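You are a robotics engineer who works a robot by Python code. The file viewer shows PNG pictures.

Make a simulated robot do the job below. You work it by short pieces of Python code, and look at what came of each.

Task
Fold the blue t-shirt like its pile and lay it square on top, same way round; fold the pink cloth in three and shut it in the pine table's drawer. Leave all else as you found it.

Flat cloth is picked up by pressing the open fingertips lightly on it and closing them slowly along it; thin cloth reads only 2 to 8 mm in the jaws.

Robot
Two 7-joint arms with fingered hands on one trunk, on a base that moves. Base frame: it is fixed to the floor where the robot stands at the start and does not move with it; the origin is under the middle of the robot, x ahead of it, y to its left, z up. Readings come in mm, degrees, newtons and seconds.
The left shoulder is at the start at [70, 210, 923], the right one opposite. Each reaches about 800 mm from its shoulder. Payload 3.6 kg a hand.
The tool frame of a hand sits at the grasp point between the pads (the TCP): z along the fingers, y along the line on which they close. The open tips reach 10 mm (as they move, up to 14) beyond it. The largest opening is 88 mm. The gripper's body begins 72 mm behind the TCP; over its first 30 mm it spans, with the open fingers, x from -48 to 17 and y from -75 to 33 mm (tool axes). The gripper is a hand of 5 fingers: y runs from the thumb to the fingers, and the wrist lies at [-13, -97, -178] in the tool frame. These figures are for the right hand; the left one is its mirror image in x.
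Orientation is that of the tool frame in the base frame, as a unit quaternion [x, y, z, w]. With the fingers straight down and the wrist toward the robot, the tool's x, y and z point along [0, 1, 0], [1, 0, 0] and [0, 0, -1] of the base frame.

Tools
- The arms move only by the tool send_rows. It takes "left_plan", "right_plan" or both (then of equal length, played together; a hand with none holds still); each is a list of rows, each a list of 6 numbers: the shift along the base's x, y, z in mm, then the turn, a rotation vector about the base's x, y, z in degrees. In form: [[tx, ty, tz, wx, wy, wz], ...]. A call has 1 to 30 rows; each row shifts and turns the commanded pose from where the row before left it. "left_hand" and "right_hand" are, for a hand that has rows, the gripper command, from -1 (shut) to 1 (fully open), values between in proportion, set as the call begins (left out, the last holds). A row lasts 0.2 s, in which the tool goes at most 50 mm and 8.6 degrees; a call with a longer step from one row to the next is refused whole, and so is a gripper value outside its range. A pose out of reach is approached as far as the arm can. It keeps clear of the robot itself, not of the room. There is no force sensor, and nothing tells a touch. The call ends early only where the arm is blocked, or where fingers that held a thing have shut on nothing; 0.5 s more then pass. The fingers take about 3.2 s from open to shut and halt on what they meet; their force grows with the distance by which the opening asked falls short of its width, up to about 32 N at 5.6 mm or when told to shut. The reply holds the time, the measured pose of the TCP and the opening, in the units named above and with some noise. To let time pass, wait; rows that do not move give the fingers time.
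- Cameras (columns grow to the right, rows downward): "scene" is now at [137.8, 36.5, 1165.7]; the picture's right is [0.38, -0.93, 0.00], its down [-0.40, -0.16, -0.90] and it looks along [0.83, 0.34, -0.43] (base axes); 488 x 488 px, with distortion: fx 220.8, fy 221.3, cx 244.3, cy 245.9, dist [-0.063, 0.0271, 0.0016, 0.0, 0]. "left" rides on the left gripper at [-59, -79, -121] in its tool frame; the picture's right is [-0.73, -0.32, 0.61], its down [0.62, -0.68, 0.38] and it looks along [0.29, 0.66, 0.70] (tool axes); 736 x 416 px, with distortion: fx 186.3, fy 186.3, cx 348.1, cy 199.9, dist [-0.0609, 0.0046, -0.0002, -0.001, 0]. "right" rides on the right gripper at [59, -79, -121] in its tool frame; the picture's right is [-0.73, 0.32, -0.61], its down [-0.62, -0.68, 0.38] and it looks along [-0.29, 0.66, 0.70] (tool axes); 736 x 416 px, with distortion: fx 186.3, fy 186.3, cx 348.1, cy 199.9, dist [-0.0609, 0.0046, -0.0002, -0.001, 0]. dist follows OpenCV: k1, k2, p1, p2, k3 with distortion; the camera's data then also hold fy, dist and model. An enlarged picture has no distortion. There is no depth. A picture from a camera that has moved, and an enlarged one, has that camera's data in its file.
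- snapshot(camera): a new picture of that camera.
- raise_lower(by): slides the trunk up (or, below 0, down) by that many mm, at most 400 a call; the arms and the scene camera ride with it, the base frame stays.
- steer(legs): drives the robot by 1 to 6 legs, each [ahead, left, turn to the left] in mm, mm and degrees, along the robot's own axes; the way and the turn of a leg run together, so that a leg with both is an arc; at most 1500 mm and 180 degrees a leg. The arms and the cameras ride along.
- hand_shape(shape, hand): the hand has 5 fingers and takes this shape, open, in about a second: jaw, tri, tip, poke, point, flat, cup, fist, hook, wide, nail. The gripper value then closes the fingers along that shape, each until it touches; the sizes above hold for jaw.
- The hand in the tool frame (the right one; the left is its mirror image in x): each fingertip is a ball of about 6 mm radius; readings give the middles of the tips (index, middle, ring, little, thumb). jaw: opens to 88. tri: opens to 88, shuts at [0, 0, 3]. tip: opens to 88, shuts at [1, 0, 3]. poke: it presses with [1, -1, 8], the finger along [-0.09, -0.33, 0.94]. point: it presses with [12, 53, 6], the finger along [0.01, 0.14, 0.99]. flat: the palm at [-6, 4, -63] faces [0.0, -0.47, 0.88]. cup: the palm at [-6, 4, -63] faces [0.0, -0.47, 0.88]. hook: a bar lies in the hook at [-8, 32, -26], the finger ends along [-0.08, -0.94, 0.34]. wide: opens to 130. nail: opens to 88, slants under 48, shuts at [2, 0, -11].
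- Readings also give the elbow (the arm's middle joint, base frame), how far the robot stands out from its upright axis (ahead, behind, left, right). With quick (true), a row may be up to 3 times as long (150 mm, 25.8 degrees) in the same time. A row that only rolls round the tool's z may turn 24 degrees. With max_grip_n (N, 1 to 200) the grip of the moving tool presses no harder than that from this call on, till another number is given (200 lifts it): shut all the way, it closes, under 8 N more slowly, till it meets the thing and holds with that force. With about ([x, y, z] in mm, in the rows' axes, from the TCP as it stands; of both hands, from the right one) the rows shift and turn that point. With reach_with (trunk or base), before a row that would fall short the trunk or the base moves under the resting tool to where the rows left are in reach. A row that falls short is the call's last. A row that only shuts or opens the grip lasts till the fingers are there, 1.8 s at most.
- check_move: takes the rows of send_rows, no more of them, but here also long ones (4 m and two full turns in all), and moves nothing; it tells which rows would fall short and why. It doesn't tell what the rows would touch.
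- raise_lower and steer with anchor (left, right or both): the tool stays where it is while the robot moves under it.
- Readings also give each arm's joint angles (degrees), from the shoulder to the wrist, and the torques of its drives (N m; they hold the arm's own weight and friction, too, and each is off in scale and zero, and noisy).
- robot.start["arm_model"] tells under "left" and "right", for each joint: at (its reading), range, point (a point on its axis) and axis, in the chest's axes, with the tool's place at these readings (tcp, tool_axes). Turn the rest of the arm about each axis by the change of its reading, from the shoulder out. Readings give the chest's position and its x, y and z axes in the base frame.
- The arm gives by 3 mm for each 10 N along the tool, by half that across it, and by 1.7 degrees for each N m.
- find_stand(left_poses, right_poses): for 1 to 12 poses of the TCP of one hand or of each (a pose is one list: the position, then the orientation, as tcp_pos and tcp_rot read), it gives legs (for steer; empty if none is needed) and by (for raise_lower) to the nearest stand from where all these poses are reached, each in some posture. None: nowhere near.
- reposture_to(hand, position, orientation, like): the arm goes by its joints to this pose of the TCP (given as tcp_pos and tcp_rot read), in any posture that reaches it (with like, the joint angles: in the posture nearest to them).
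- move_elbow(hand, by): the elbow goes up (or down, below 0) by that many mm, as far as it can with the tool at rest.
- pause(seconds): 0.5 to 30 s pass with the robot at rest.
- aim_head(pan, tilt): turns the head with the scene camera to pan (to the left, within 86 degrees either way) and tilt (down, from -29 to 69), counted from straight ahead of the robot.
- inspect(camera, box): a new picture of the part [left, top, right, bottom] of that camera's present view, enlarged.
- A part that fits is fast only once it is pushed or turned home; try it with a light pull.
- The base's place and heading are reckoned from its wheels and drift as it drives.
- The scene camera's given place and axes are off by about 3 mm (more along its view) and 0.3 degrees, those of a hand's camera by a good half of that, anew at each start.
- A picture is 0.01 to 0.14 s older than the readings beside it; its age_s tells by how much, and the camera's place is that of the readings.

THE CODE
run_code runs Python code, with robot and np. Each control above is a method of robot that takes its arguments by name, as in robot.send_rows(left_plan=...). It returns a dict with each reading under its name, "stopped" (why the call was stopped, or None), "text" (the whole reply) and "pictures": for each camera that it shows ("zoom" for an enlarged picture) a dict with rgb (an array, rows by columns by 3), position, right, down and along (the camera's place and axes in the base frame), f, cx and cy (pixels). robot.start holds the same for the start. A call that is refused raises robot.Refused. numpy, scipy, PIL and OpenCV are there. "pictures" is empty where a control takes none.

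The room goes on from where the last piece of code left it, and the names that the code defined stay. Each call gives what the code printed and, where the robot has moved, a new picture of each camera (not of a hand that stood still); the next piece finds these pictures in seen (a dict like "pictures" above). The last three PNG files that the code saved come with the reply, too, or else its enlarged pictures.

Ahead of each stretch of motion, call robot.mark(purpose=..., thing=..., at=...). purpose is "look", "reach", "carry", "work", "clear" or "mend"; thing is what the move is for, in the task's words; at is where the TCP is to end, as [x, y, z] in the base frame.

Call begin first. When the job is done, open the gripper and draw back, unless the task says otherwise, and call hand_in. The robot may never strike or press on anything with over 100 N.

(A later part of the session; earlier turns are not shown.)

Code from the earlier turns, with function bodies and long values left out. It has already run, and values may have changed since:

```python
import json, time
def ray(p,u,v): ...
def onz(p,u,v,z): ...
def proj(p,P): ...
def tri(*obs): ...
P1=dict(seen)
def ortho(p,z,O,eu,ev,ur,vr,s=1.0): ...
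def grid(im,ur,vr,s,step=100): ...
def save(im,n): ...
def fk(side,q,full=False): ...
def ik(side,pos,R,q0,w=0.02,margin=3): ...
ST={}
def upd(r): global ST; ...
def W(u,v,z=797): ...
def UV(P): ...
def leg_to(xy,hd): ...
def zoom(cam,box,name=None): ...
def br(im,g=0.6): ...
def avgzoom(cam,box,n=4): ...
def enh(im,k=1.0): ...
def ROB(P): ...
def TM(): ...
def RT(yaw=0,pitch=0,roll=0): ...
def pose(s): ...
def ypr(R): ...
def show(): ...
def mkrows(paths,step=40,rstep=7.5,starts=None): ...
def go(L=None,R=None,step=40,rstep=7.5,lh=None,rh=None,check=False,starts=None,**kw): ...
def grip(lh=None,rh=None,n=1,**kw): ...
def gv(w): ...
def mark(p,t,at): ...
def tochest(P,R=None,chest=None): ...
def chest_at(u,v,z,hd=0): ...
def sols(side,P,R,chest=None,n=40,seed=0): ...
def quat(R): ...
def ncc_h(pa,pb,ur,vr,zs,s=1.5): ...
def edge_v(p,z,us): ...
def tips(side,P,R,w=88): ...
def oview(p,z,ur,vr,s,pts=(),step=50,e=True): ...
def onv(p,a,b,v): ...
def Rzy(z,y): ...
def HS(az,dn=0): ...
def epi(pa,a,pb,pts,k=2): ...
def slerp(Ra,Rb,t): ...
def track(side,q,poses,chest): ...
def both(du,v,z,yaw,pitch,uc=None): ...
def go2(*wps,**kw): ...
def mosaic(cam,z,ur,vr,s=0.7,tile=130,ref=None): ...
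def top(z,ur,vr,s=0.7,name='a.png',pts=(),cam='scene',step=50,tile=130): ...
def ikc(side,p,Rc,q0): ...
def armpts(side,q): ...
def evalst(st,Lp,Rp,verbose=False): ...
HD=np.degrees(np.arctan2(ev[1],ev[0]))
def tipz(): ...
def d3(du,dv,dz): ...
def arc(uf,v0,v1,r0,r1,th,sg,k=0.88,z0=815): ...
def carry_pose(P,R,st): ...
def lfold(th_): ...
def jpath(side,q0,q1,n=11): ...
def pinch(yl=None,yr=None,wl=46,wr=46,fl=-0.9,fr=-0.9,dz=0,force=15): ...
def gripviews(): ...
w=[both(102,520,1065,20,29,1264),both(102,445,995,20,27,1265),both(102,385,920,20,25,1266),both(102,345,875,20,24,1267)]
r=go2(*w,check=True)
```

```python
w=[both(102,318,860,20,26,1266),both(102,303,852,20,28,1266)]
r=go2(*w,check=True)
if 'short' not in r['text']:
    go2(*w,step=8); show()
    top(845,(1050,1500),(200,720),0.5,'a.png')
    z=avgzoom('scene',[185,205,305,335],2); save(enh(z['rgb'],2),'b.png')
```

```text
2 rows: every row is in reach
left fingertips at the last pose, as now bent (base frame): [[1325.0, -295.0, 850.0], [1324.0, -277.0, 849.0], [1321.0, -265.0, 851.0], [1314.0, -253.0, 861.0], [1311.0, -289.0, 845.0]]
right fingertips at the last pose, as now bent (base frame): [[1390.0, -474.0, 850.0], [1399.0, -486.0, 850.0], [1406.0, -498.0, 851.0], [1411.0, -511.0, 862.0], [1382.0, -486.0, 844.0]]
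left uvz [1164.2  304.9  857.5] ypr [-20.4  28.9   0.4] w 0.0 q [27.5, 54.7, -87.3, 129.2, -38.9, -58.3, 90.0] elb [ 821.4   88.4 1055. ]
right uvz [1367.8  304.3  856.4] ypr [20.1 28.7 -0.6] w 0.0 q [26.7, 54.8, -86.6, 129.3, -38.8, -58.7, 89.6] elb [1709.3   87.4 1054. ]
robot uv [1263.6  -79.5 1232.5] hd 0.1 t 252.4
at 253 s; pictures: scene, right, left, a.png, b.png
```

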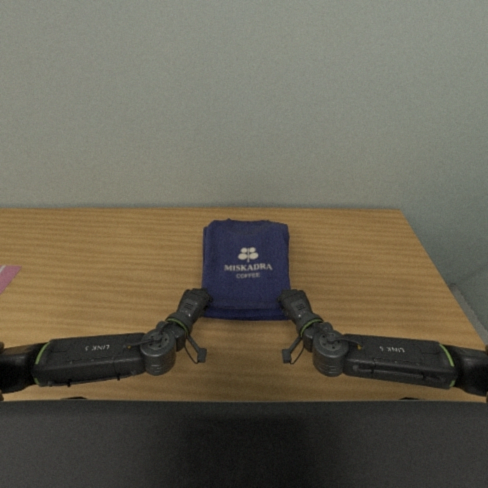

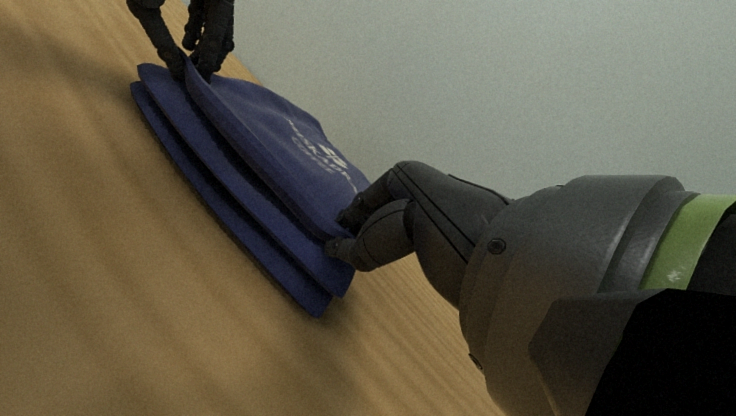

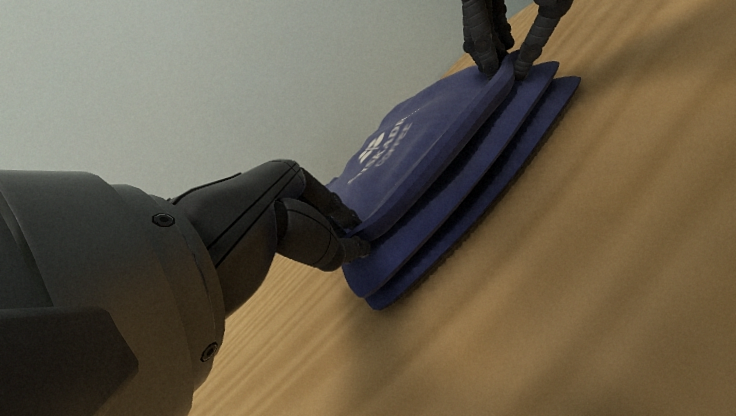

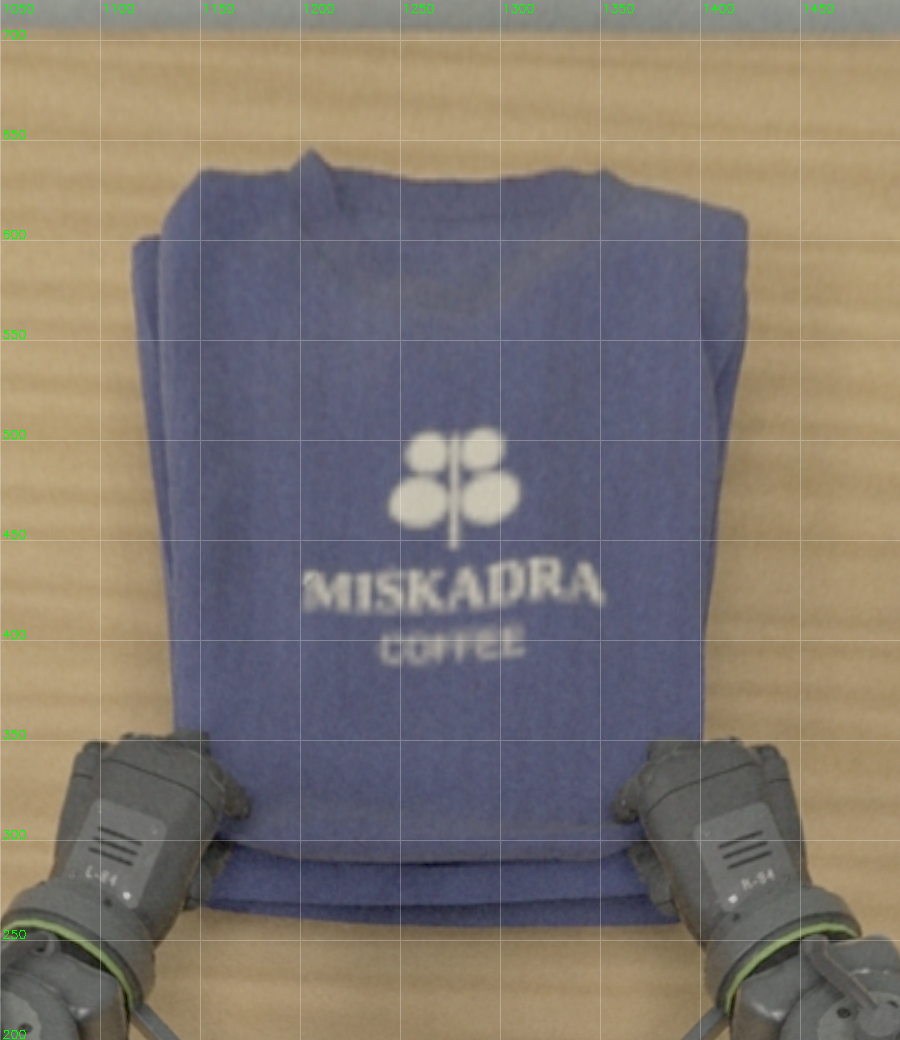

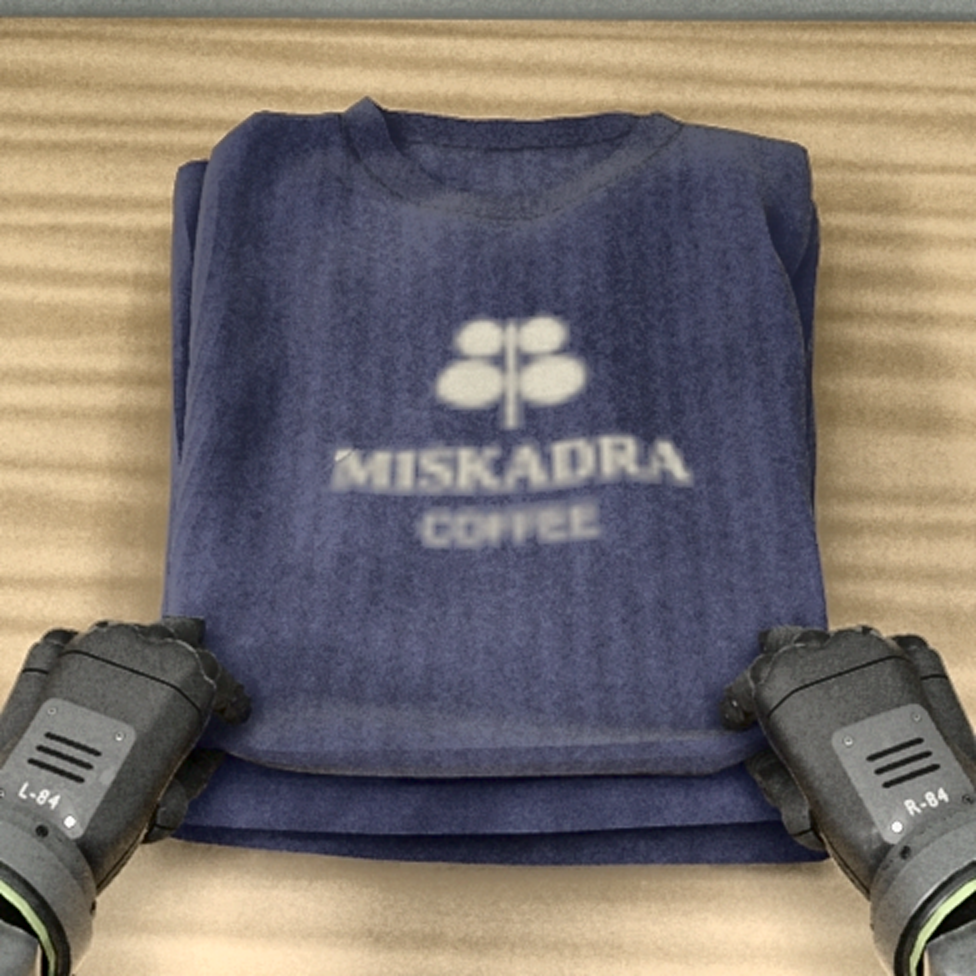

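```python
mark('clear','blue t-shirt',W(1420,230,980))
w=[both(102,299,867,20,27,1265)]
go2(*w,step=5)
w=[both(103,296,872,20,18,1265),both(108,288,900,20,15,1265),both(170,250,1000,20,22,1265)]
r=go2(*w,check=True)
if 'short' not in r['text']:
    go2(*w,step=[0.7,10,25],lh=gv(60),rh=gv(60)); show()
    top(850,(1050,1500),(200,720),0.5,'a.png')
    z=avgzoom('scene',[185,205,305,335],2); save(enh(z['rgb'],2),'b.png')
```

```text
7 rows: left hand would fall short: row 4, 5, 6, 7 (row 4: joint 4 at its end (1 is at the shoulder); short by 19.0 mm and 1.0 degrees; the last pose is in reach with the trunk moved by 150.0 mm; with reach_with the robot looks for a place from which the rows are in reach)
right hand would fall short: row 4, 5, 6, 7 (row 4: joint 4 at its end (1 is at the shoulder); short by 19.0 mm and 1.0 degrees; the last pose is in reach with the trunk moved by 150.0 mm; with reach_with the robot looks for a place from which the rows are in reach)
left fingertips at the last pose, as now bent (base frame): [[1251.0, -248.0, 997.0], [1251.0, -230.0, 997.0], [1245.0, -219.0, 999.0], [1241.0, -206.0, 1008.0], [1236.0, -243.0, 992.0]]
right fingertips at the last pose, as now bent (base frame): [[1365.0, -553.0, 997.0], [1373.0, -568.0, 996.0], [1379.0, -579.0, 998.0], [1385.0, -591.0, 1010.0], [1355.0, -567.0, 993.0]]
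at 254 s; pictures: scene, right, left
```

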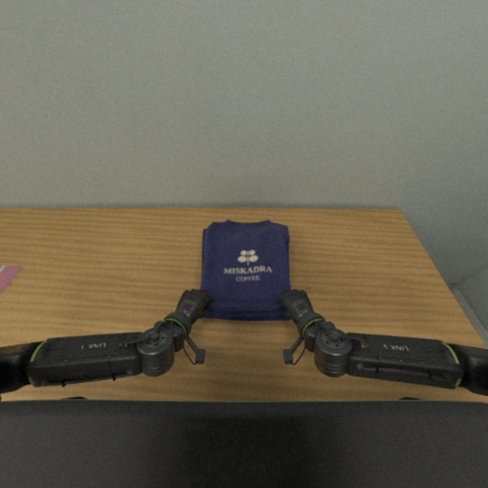

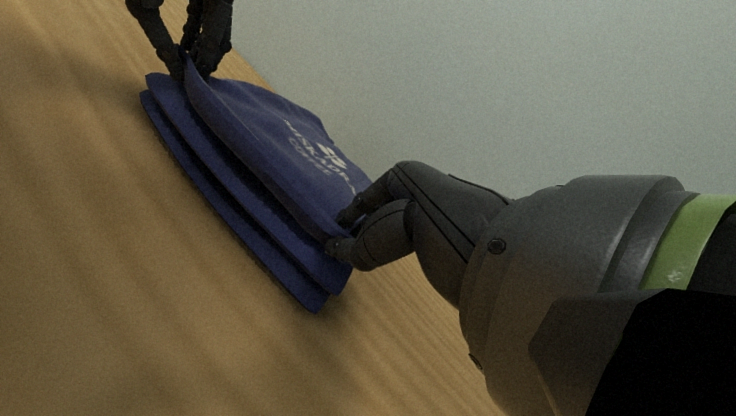

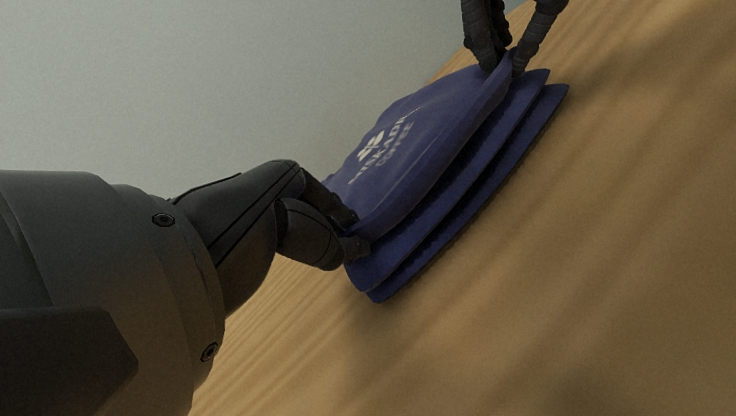

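```python
show()
w=[both(103,296,871,20,18,1265),both(108,292,900,20,15,1265),both(190,335,960,20,18,1265)]
r=go2(*w,check=True)
if 'short' not in r['text']:
    go2(*w,step=[1,10,25],lh=gv(60),rh=gv(60)); show()
    top(850,(1050,1500),(200,720),0.5,'a.png')
    z=avgzoom('scene',[185,205,305,335],2); save(enh(z['rgb'],2),'b.png')
```

```text
left uvz [1163.3  297.   862. ] ypr [-19.9  26.1  -0.4] w 0.0 q [28.3, 55.6, -87.2, 132.0, -34.0, -59.5, 87.5] elb [ 818.2   88.6 1059. ]
right uvz [1367.9  297.7  862.9] ypr [19.9 26.4  0.1] w 0.0 q [27.5, 55.7, -86.5, 132.1, -34.5, -59.7, 87.2] elb [1712.5   87.3 1059. ]
robot uv [1263.5  -79.9 1232.2] hd 0.1 t 253.7
6 rows: every row is in reach
left fingertips at the last pose, as now bent (base frame): [[1323.0, -200.0, 957.0], [1323.0, -182.0, 957.0], [1318.0, -171.0, 959.0], [1315.0, -158.0, 969.0], [1308.0, -195.0, 953.0]]
right fingertips at the last pose, as now bent (base frame): [[1451.0, -542.0, 957.0], [1460.0, -558.0, 956.0], [1466.0, -568.0, 958.0], [1472.0, -580.0, 970.0], [1441.0, -556.0, 954.0]]
left uvz [1073.6  336.   959.4] ypr [-19.9  17.7   0.2] w 59.8 q [46.0, 77.2, -78.0, 142.3, 6.8, -49.2, 72.3] elb [ 762.1   66.9 1170. ]
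right uvz [1454.8  334.9  959.6] ypr [20.3 17.9  0.4] w 59.2 q [43.8, 77.6, -75.9, 142.4, 6.8, -48.1, 72.1] elb [1769.2   65.  1170. ]
robot uv [1263.5  -79.7 1231.9] hd 0.1 t 258.3
at 258 s; pictures: scene, right, left, a.png, b.png
```

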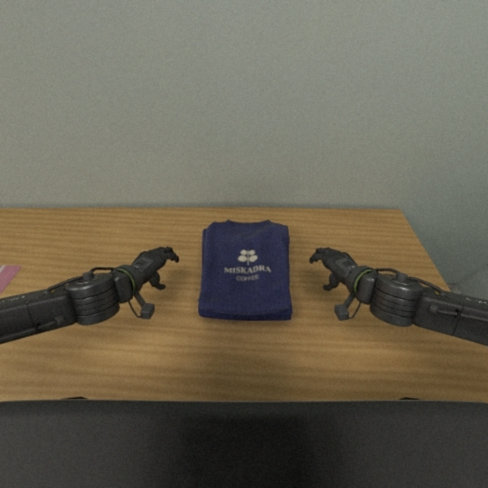

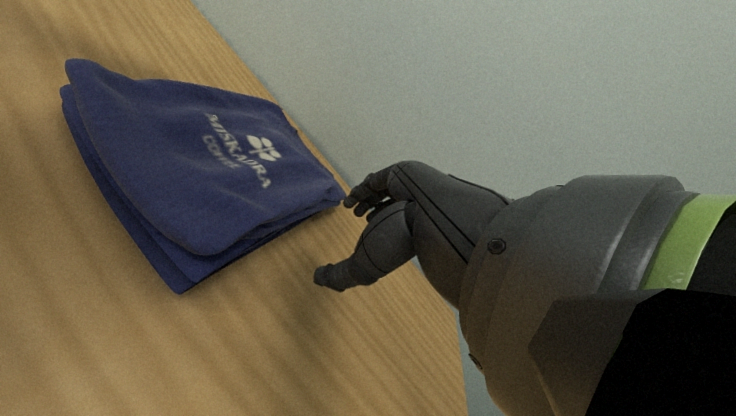

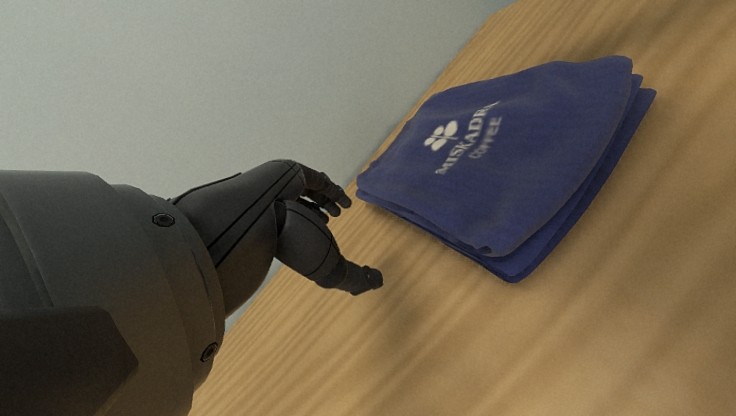

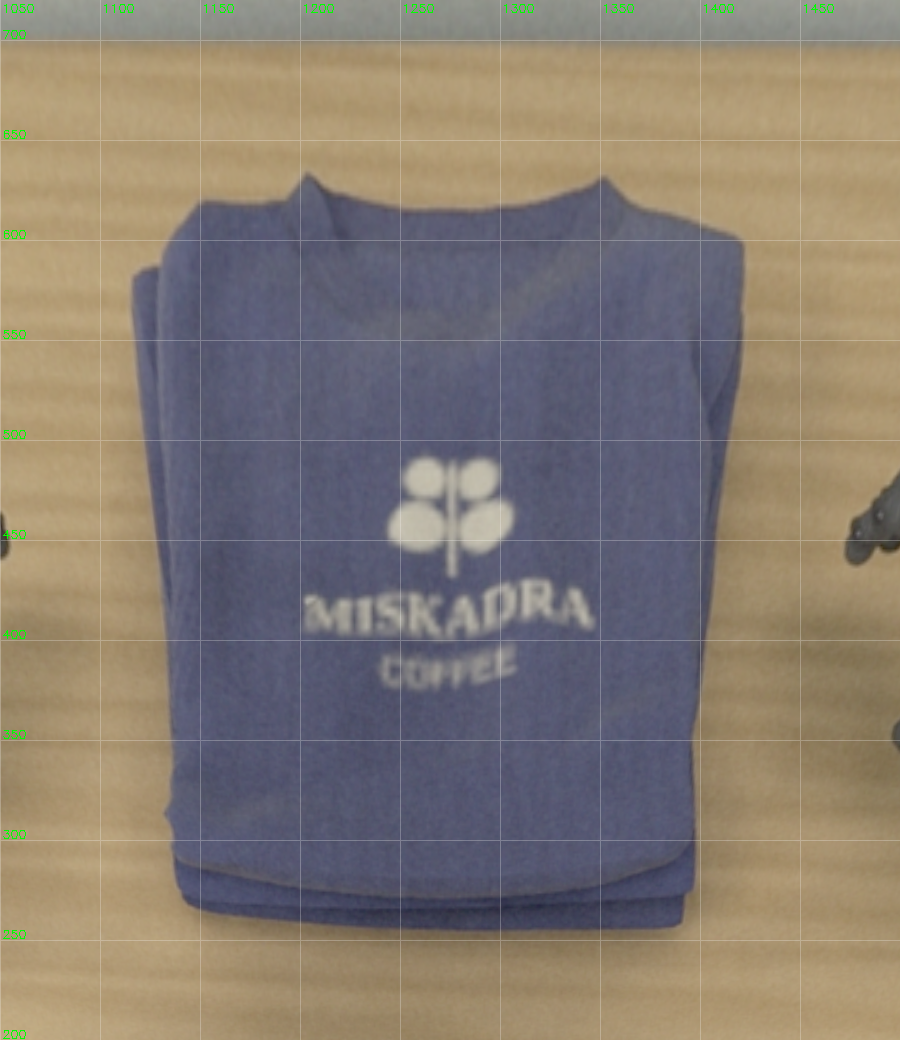

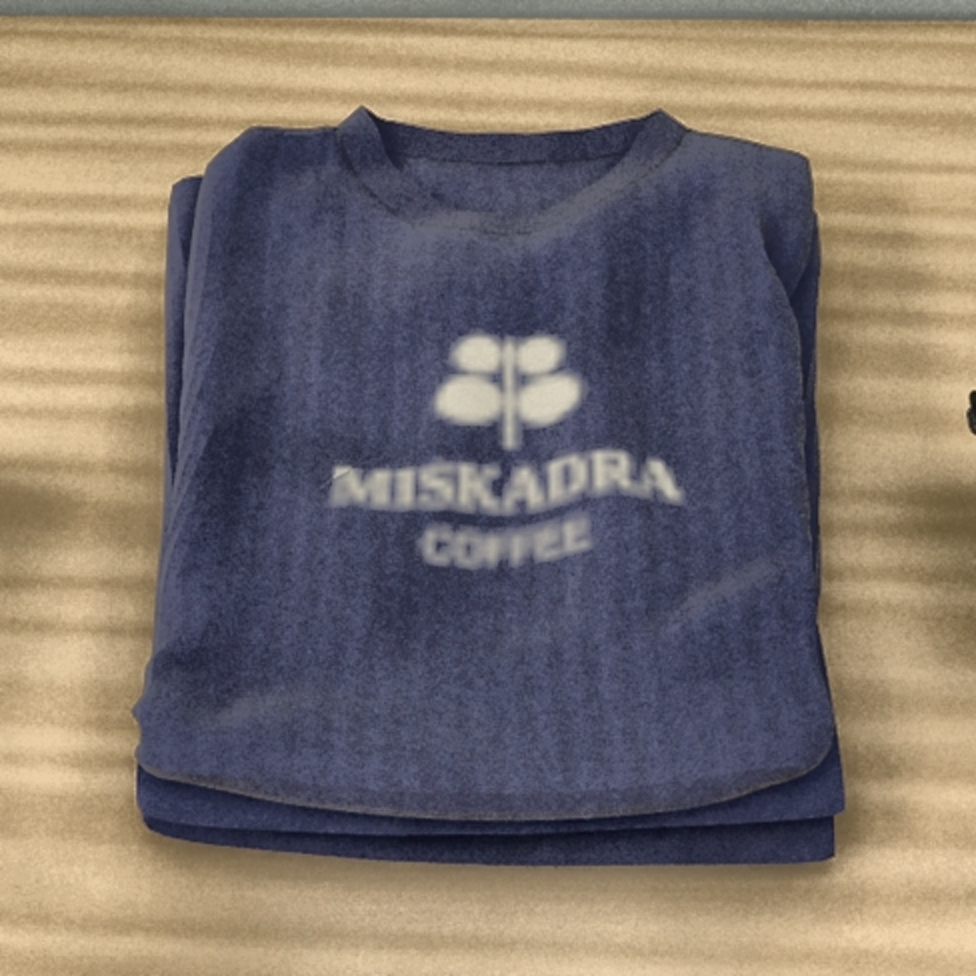

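```python
Zs=avgzoom('scene',[185,205,305,335],2)
zl=avgzoom('left',[345,45,665,295],3); zr=avgzoom('right',[50,50,360,305],3)
save(enh(zl['rgb'],2),'a.png'); save(enh(zr['rgb'],2),'b.png')
```

```text
at 258 s; pictures: a.png, b.png
```

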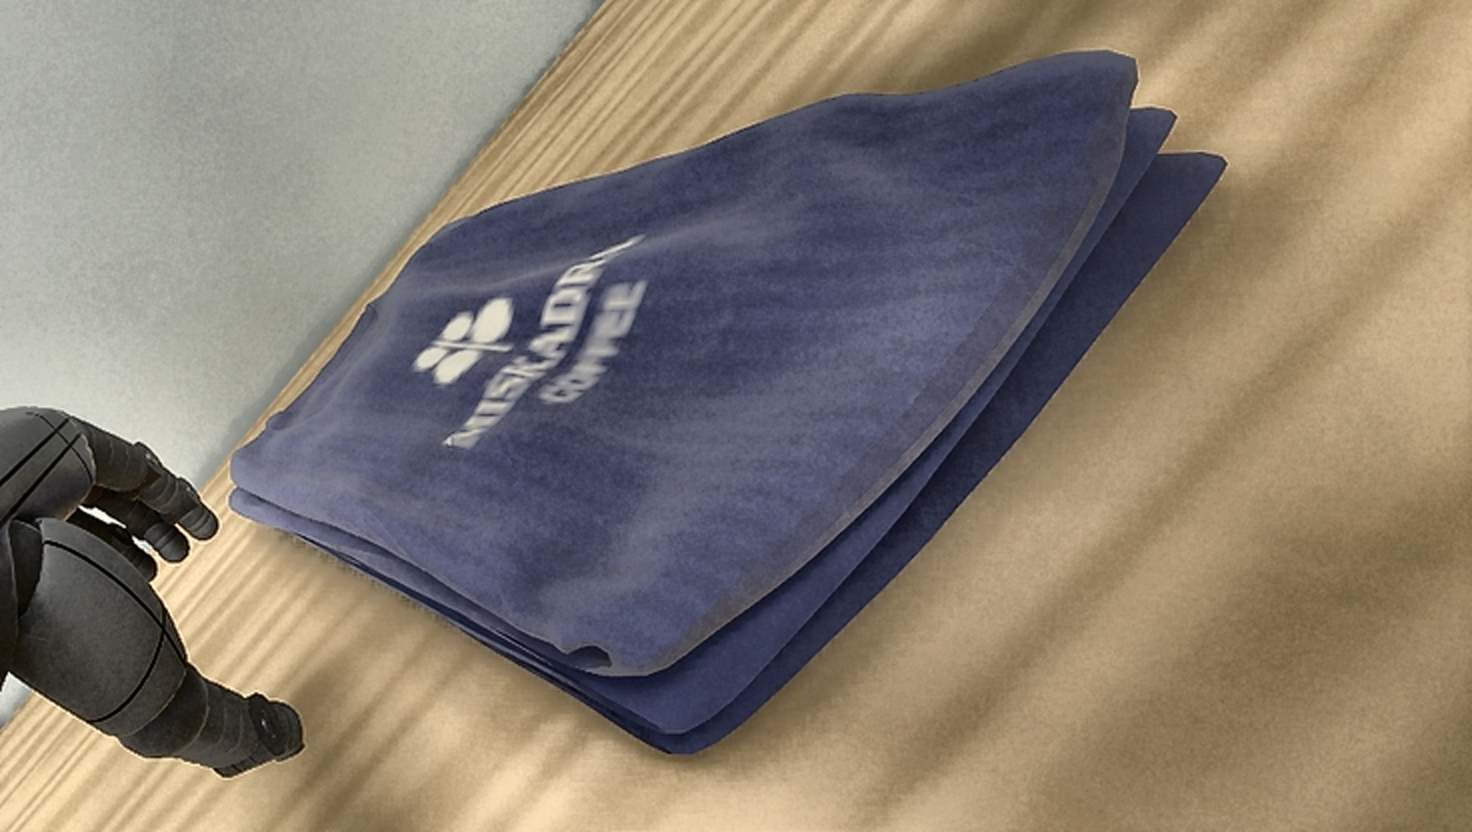

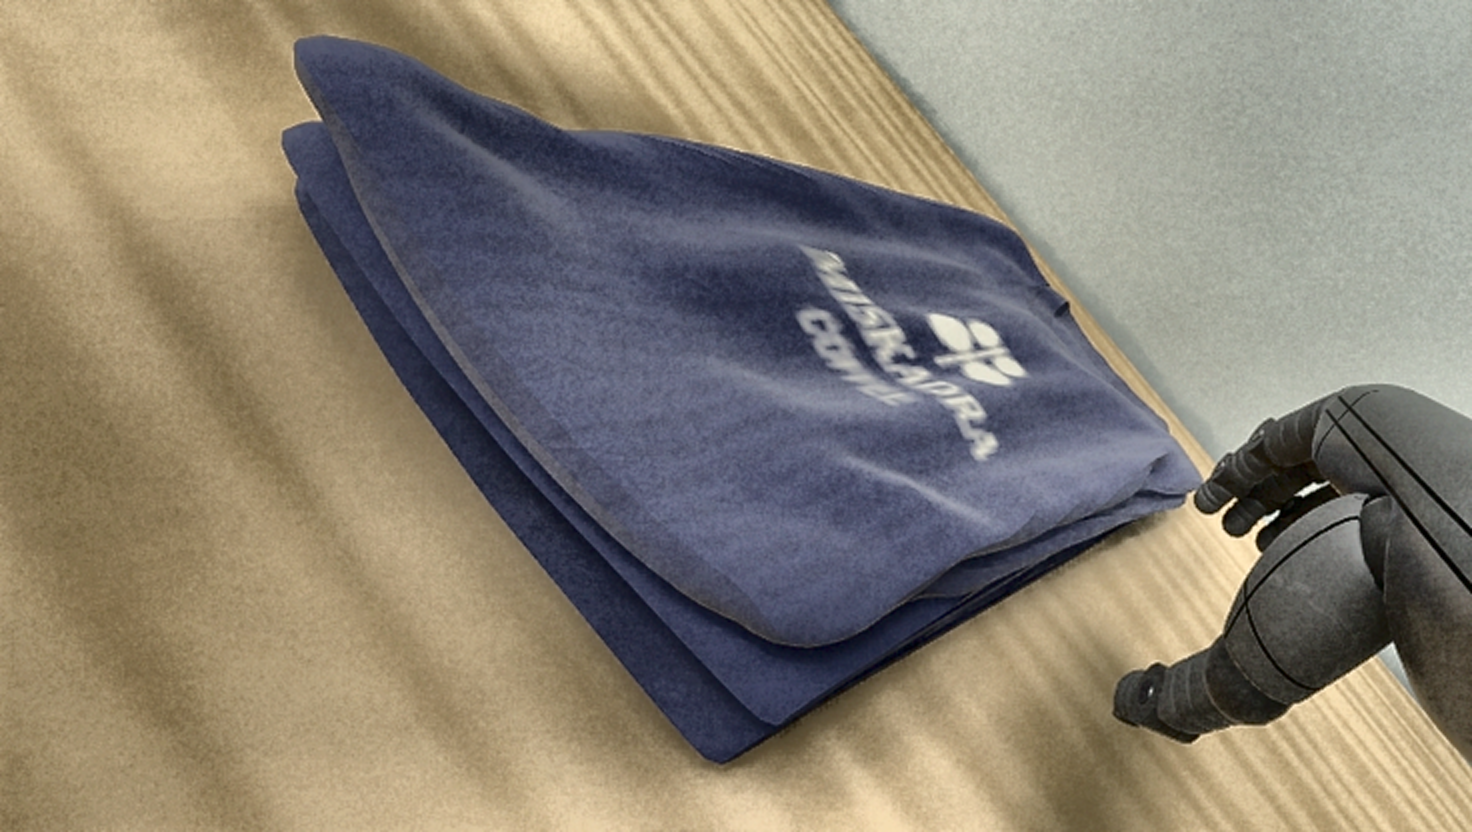

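```python
for nm,o in [('M',((Zs,335/2,470/2),(zl,446/2,442/2),(zr,802/2,250/2))),('A',((Zs,683/2,500/2),(zl,640/2,236/2),(zr,988/2,460/2))),('stem',((Zs,511/2,448/2),(zl,512/2,349/2),(zr,936/2,359/2))),('FR',((Zs,825/2,752/2),(zl,1135/2,62/2),(zr,820/2,645/2))),('FL',((Zs,140/2,755/2),(zl,630/2,672/2),(zr,296/2,48/2))),('pileFR',((Zs,845/2,808/2),(zl,1175/2,118/2),(zr,780/2,724/2)))]:
    X,e=tri(*o); print(nm,UV(X),e)
print('leg',UV(onz(P1['scene'],148,362,0)),'grey leg',UV(onz(P1['scene'],107,373,0)),'grey corner',UV(onz(P1['scene'],33,305,790)))
print('handle',UV(np.array([728.9,377.3,716.9])),UV(np.array([781.4,236.8,715.7])))
```

```text
M [1202.5  404.4  866.8] [5.1, 3.9, 8.4]
A [1346.3  400.2  863.6] [2.2, 0.3, 2.2]
stem [1275.6  425.7  859.2] [1.0, 0.7, 0.8]
FR [1391.1  291.2  860.7] [1.6, 4.0, 2.9]
FL [1139.3  286.5  863.8] [3.2, 0.9, 3.0]
pileFR [1401.8  283.   829.7] [0.4, 1.7, 1.5]
leg [21.7 43.   0. ] grey leg [-229.8   38.4    0. ] grey corner [-186.9  -15.4  790. ]
handle [333.1 -17.4 716.9] [483.1 -17.4 715.7]
at 258 s; pictures: none, as the robot has not moved
```

```python
mark('reach','pink cloth',W(450,450,810))
upd(robot.steer(legs=[leg_to(W(330,-215),HD)])); show()
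top(803,(100,620),(-60,560),0.55,'a.png')
```

```text
left uvz [158.5 208.5 959.2] ypr [-20.7  17.8  -0. ] w 59.8 q [46.0, 77.2, -77.9, 142.4, 6.8, -49.1, 72.4] elb [-155.9  -55.4 1170. ]
right uvz [539.2 201.3 960.2] ypr [19.4 17.9  0.3] w 59.2 q [43.8, 77.6, -75.9, 142.5, 6.8, -48.2, 72.1] elb [ 850.7  -73.  1170. ]
robot uv [ 345.3 -207.2 1231.9] hd -0.7 t 263.1
at 263 s; pictures: scene, right, left, a.png
```

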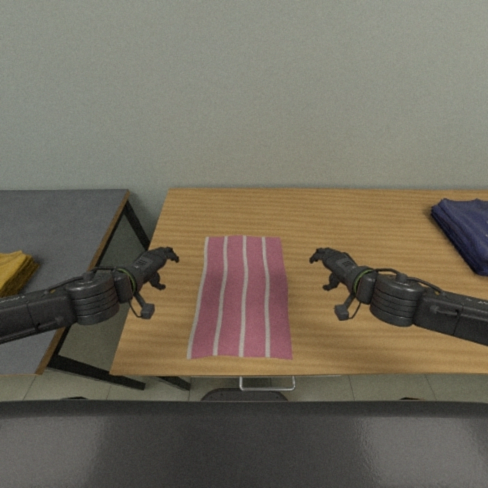

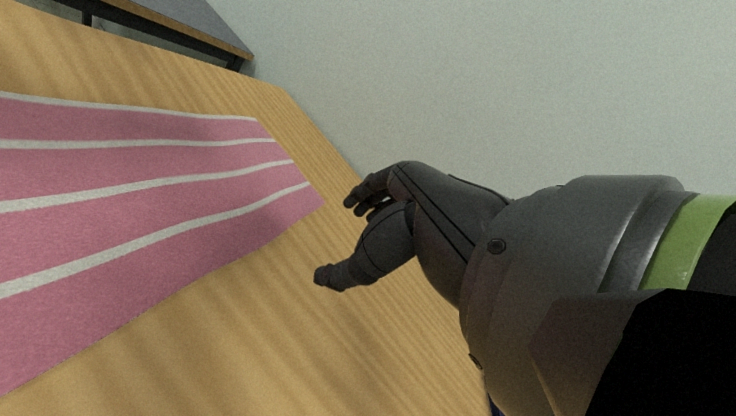

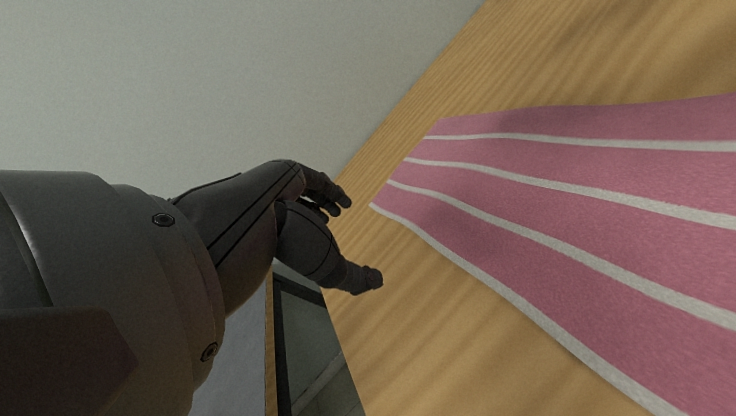

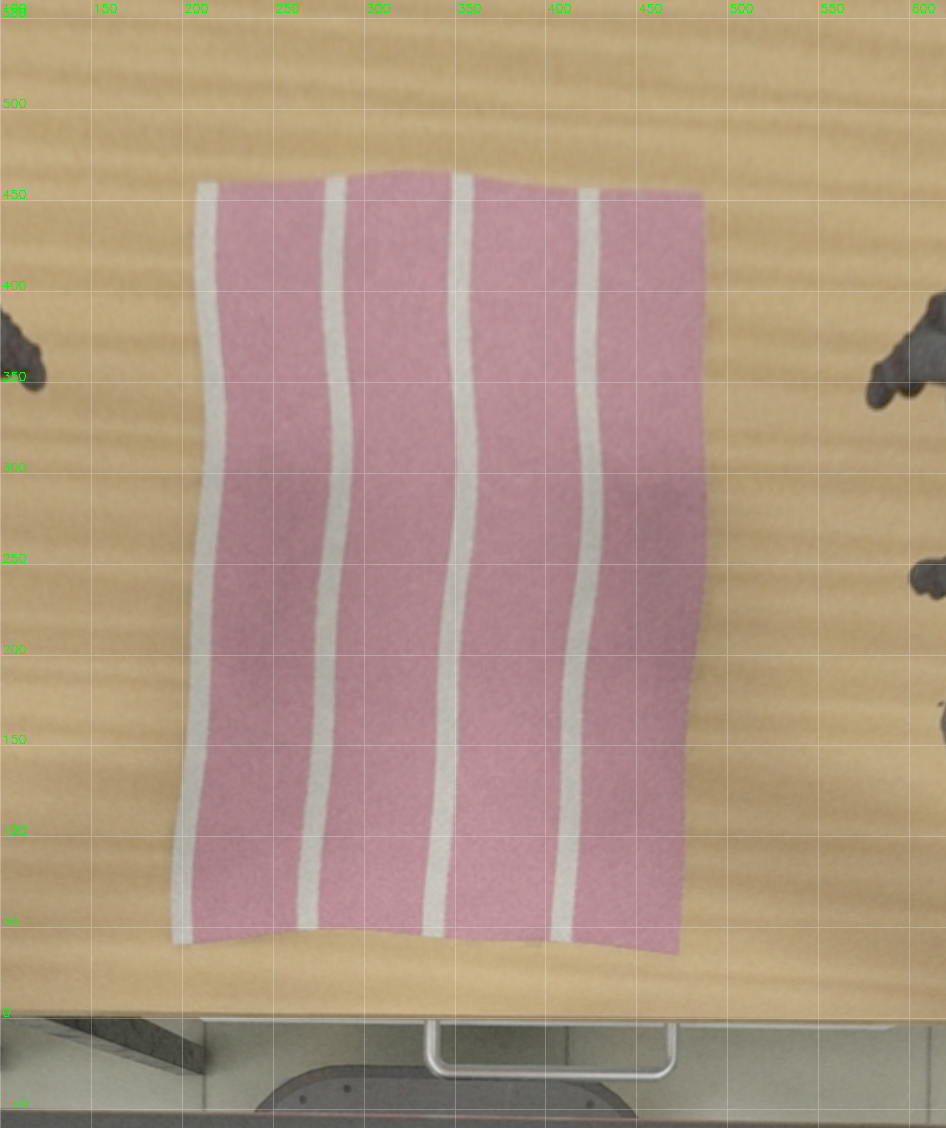

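```python
L=[(W(224,445,860),RT(-12,2))]; R=[(W(471,440,860),RT(12,2))]
r=go(L=L+[(W(226,452,808),RT(-12))],R=R+[(W(469,447,808),RT(12))],check=True)
if 'short' not in r['text']:
    go(L=L,R=R,step=32,lh=gv(32),rh=gv(32)); show()
    pts=np.vstack([tips('left',W(226,452.5,809),RT(-12),32),tips('right',W(469,447,809),RT(12),32)])
    top(802.5,(160,540),(340,520),0.33,'b.png',pts,cam='left',tile=220)
    top(802.5,(160,540),(340,520),0.33,'c.png',pts,cam='right',tile=220)
```

```text
9 rows: every row is in reach
left fingertips at the last pose, as now bent (base frame): [[1168.0, 641.0, 805.0], [1166.0, 655.0, 805.0], [1164.0, 668.0, 808.0], [1164.0, 682.0, 819.0], [1095.0, 635.0, 806.0]]
right fingertips at the last pose, as now bent (base frame): [[1240.0, 435.0, 805.0], [1247.0, 423.0, 804.0], [1255.0, 411.0, 808.0], [1260.0, 400.0, 818.0], [1181.0, 392.0, 806.0]]
left uvz [225.8 445.7 860.2] ypr [-12.3   2.    0.2] w 32.3 q [61.9, 29.1, -79.8, 72.0, 41.1, -47.5, 44.1] elb [  15.6  120.7 1104. ]
right uvz [473.  440.9 859.6] ypr [12.   2.   0.1] w 32.0 q [61.1, 28.0, -78.6, 71.8, 40.9, -47.5, 42.6] elb [ 679.6  111.6 1100. ]
robot uv [ 345.7 -207.2 1232.5] hd -0.7 t 265.8
at 266 s; pictures: scene, right, left, b.png, c.png
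```

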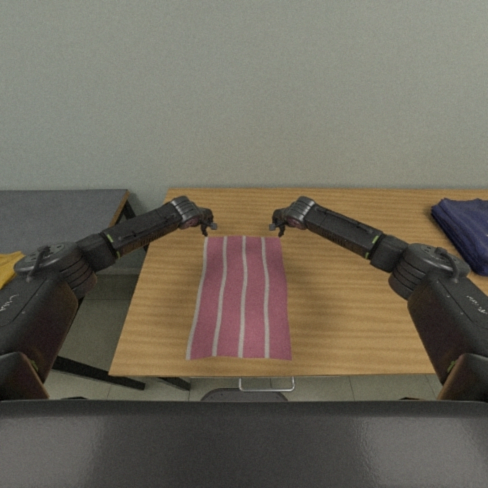

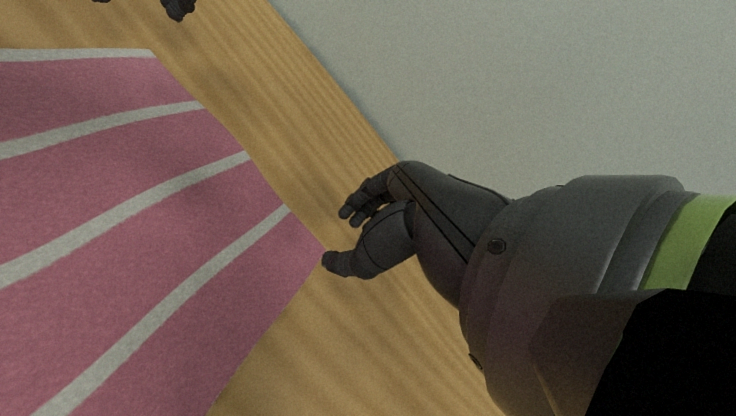

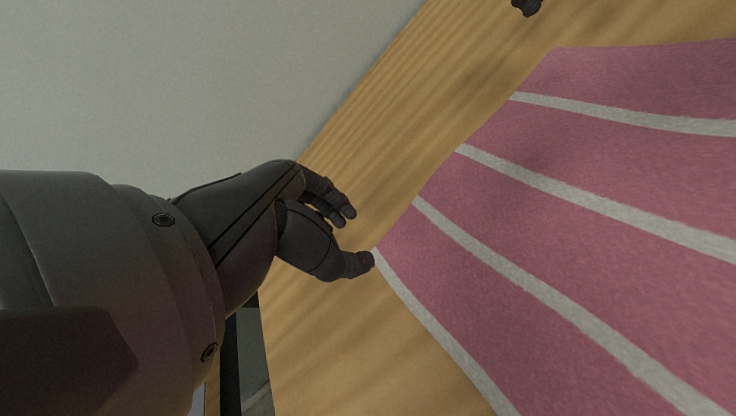

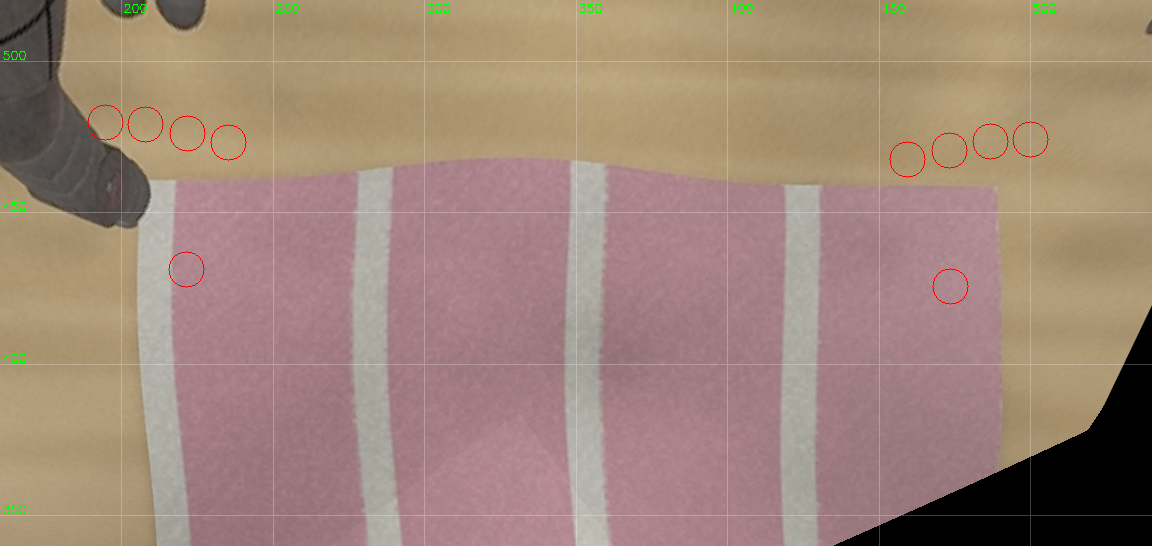

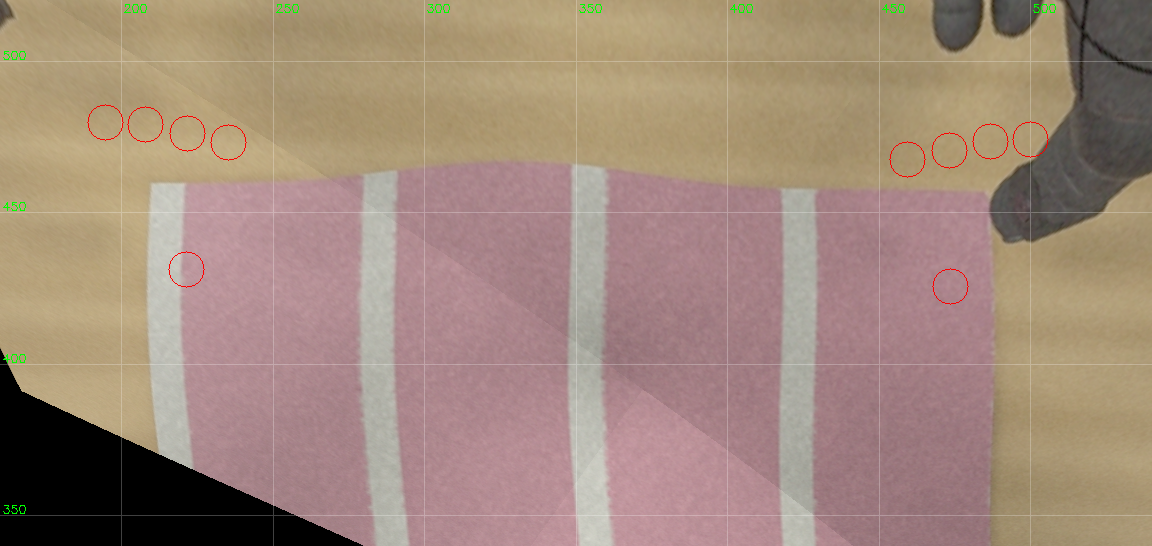

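```python
go(L=[(W(227,451,825),RT(-12)),(W(227,451,809),RT(-12))],R=[(W(468,448,825),RT(12)),(W(468,448,809),RT(12))],step=[18,6]); show(); tipz()
pinch(-12,12,32,32,-0.9,-0.9,force=15); gripviews()
```

```text
left uvz [227.1 450.9 810.6] ypr [-11.9  -0.   -0.2] w 32.3 q [59.8, 23.4, -82.1, 59.5, 43.8, -40.9, 40.6] elb [  44.9  124.7 1088. ]
right uvz [468.1 448.  810.7] ypr [12.  0.  0.] w 32.3 q [59.5, 21.5, -81.2, 58.3, 43.8, -41.0, 38.5] elb [ 645.6  117.9 1086. ]
robot uv [ 345.7 -207.2 1232.1] hd -0.7 t 267.2
left [[236.5, 471.0, 808.0], [223.1, 473.6, 807.6], [209.1, 477.0, 810.1], [196.6, 481.3, 820.4], [223.2, 429.3, 808.5]]
right [[458.4, 468.1, 807.6], [472.2, 471.1, 807.5], [485.8, 475.1, 811.0], [498.3, 479.4, 820.4], [473.3, 425.5, 808.2]]
left uvz [226.1 436.2 811.9] ypr [-11.9   0.1  -0.4] w 0.0 q [58.7, 26.0, -81.8, 65.0, 41.0, -42.4, 43.9] elb [  30.7  118.2 1086. ]
right uvz [469.6 433.1 813.2] ypr [12.1  0.1  0.1] w 0.0 q [58.5, 24.4, -80.9, 64.3, 41.1, -42.8, 41.8] elb [ 661.1  111.  1084. ]
robot uv [ 345.7 -207.2 1232. ] hd -0.7 t 269.4
[[-2.7, 4.0, 3.9], [8.6, 1.3, 4.0], [22.4, -2.5, 1.3], [35.5, -0.1, -11.3], [0.4, -7.1, 3.0]] [[5.8, 4.7, 3.9], [-10.0, 0.8, 2.5], [-23.1, -1.0, -0.2], [-36.1, 0.7, -9.9], [0.6, -8.2, 2.3]]
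at 270 s; pictures: scene, right, left, g.png
```

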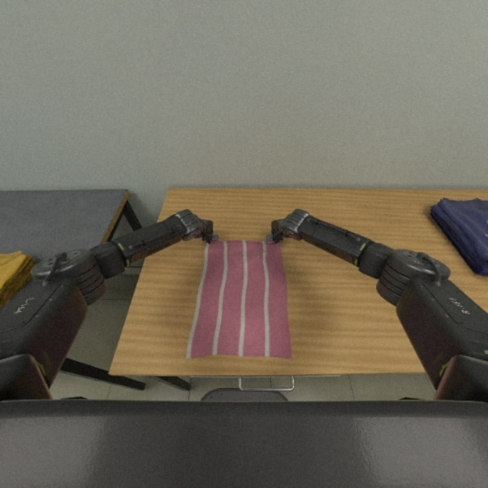

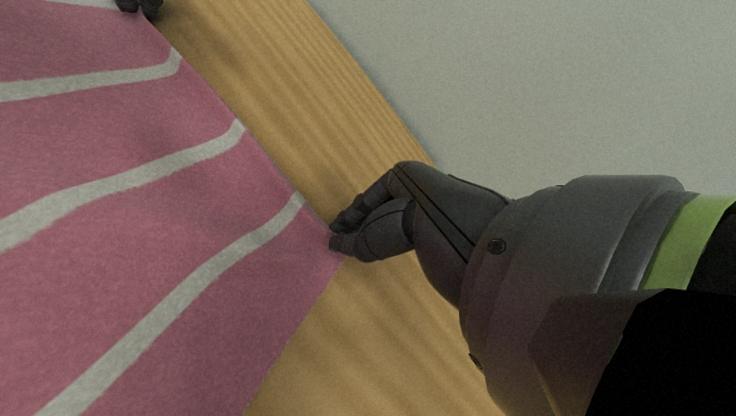

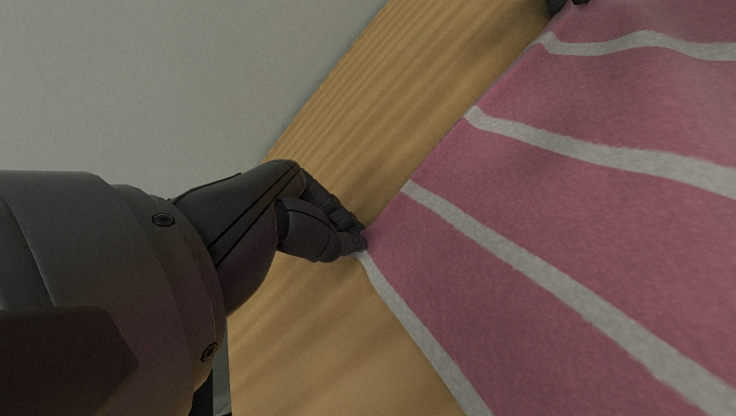

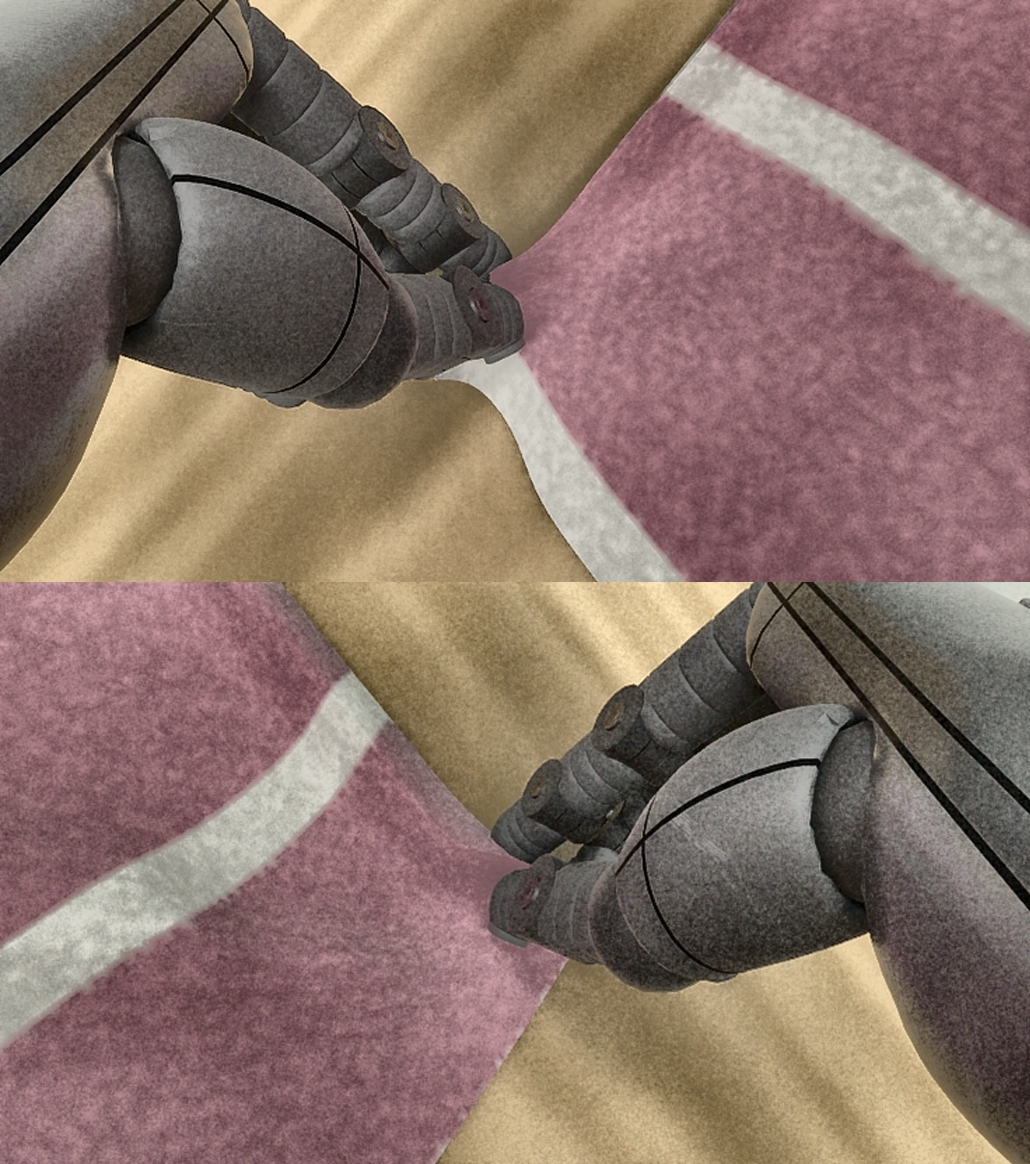

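```python
def varc(u0,u1,vf,r0,r1,th,sg,z0=813,k=0.85):
    t=th/180; r=r0+(r1-r0)*t
    return W(u0+(u1-u0)*t,vf+sg*r*np.cos(np.radians(th)),z0+k*r*np.sin(np.radians(th)))
def f1(a): 
    t=a/180
    return (varc(226,217,319,117,112,a,1),RT(-12,25*t)),(varc(470,463,315,118,113,a,1),RT(12,25*t))
mark('work','pink cloth',W(463,202,818))
go2(f1(22),f1(45),step=16); show(); print(ST['left_fingertips'],ST['right_fingertips'])
```

```text
left uvz [223.1 401.1 879.6] ypr [-11.7   6.3   0.3] w 0.0 q [59.5, 38.0, -80.2, 91.1, 30.0, -52.0, 56.9] elb [ -26.7   95.9 1104. ]
right uvz [469.1 398.  879.1] ypr [11.9  6.3 -0.1] w 0.0 q [58.9, 36.0, -79.2, 90.2, 30.1, -52.1, 55.2] elb [ 717.   89. 1099.]
robot uv [ 345.7 -207.2 1231.1] hd -0.7 t 271.3
[[-4.9, 4.5, 3.3], [9.5, -1.7, 2.9], [22.4, -2.5, 1.3], [35.5, -0.1, -11.3], [-0.5, -6.4, 3.2]] [[6.0, 3.3, 3.6], [-10.2, 0.1, 3.4], [-23.1, -1.0, -0.2], [-36.1, 0.7, -9.9], [0.6, -8.2, 2.3]]
at 271 s; pictures: scene, right, left
```

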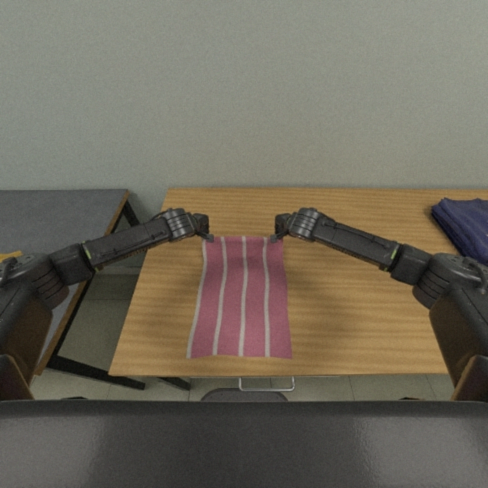

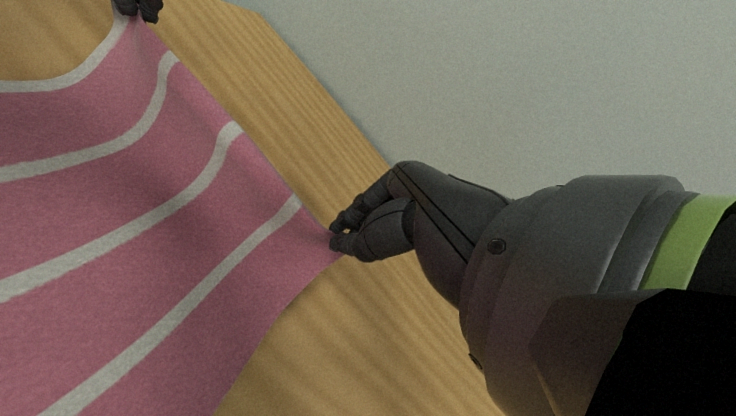

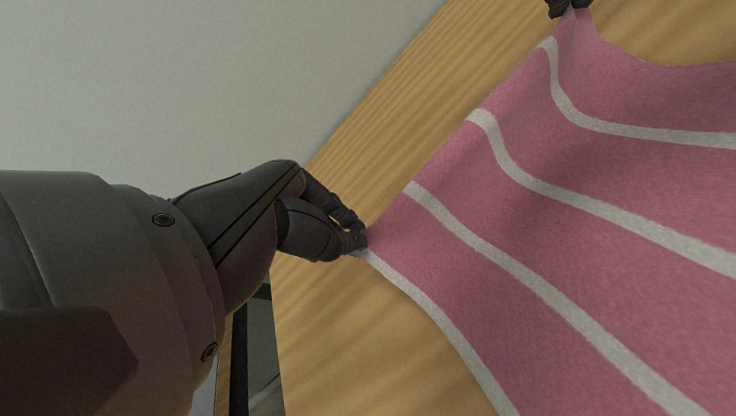

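```python
w=[f1(a) for a in (70,95,120,145,165,177)]
r=go2(*w,check=True)
if 'short' not in r['text']:
    go2(*w,step=18); show(); top(807,(100,620),(-20,420),0.55,'a.png')
```

```text
10 rows: every row is in reach
left fingertips at the last pose, as now bent (base frame): [[905.0, 561.0, 817.0], [896.0, 575.0, 815.0], [893.0, 588.0, 817.0], [888.0, 600.0, 828.0], [894.0, 564.0, 813.0]]
right fingertips at the last pose, as now bent (base frame): [[981.0, 339.0, 816.0], [987.0, 324.0, 816.0], [991.0, 311.0, 818.0], [997.0, 300.0, 828.0], [975.0, 329.0, 812.0]]
left uvz [217.  206.4 817.9] ypr [-12.   24.2   0.1] w 0.0 q [28.0, 52.7, -85.4, 120.9, -32.9, -60.1, 93.9] elb [ -89.1  -28.1 1050. ]
right uvz [463.4 201.9 818.8] ypr [11.9 24.6 -0.2] w 0.0 q [27.4, 49.4, -84.8, 120.4, -32.9, -60.9, 91.3] elb [ 772.2  -37.3 1038. ]
robot uv [ 345.7 -207.2 1232.9] hd -0.7 t 274.9
at 275 s; pictures: scene, right, left, a.png
```

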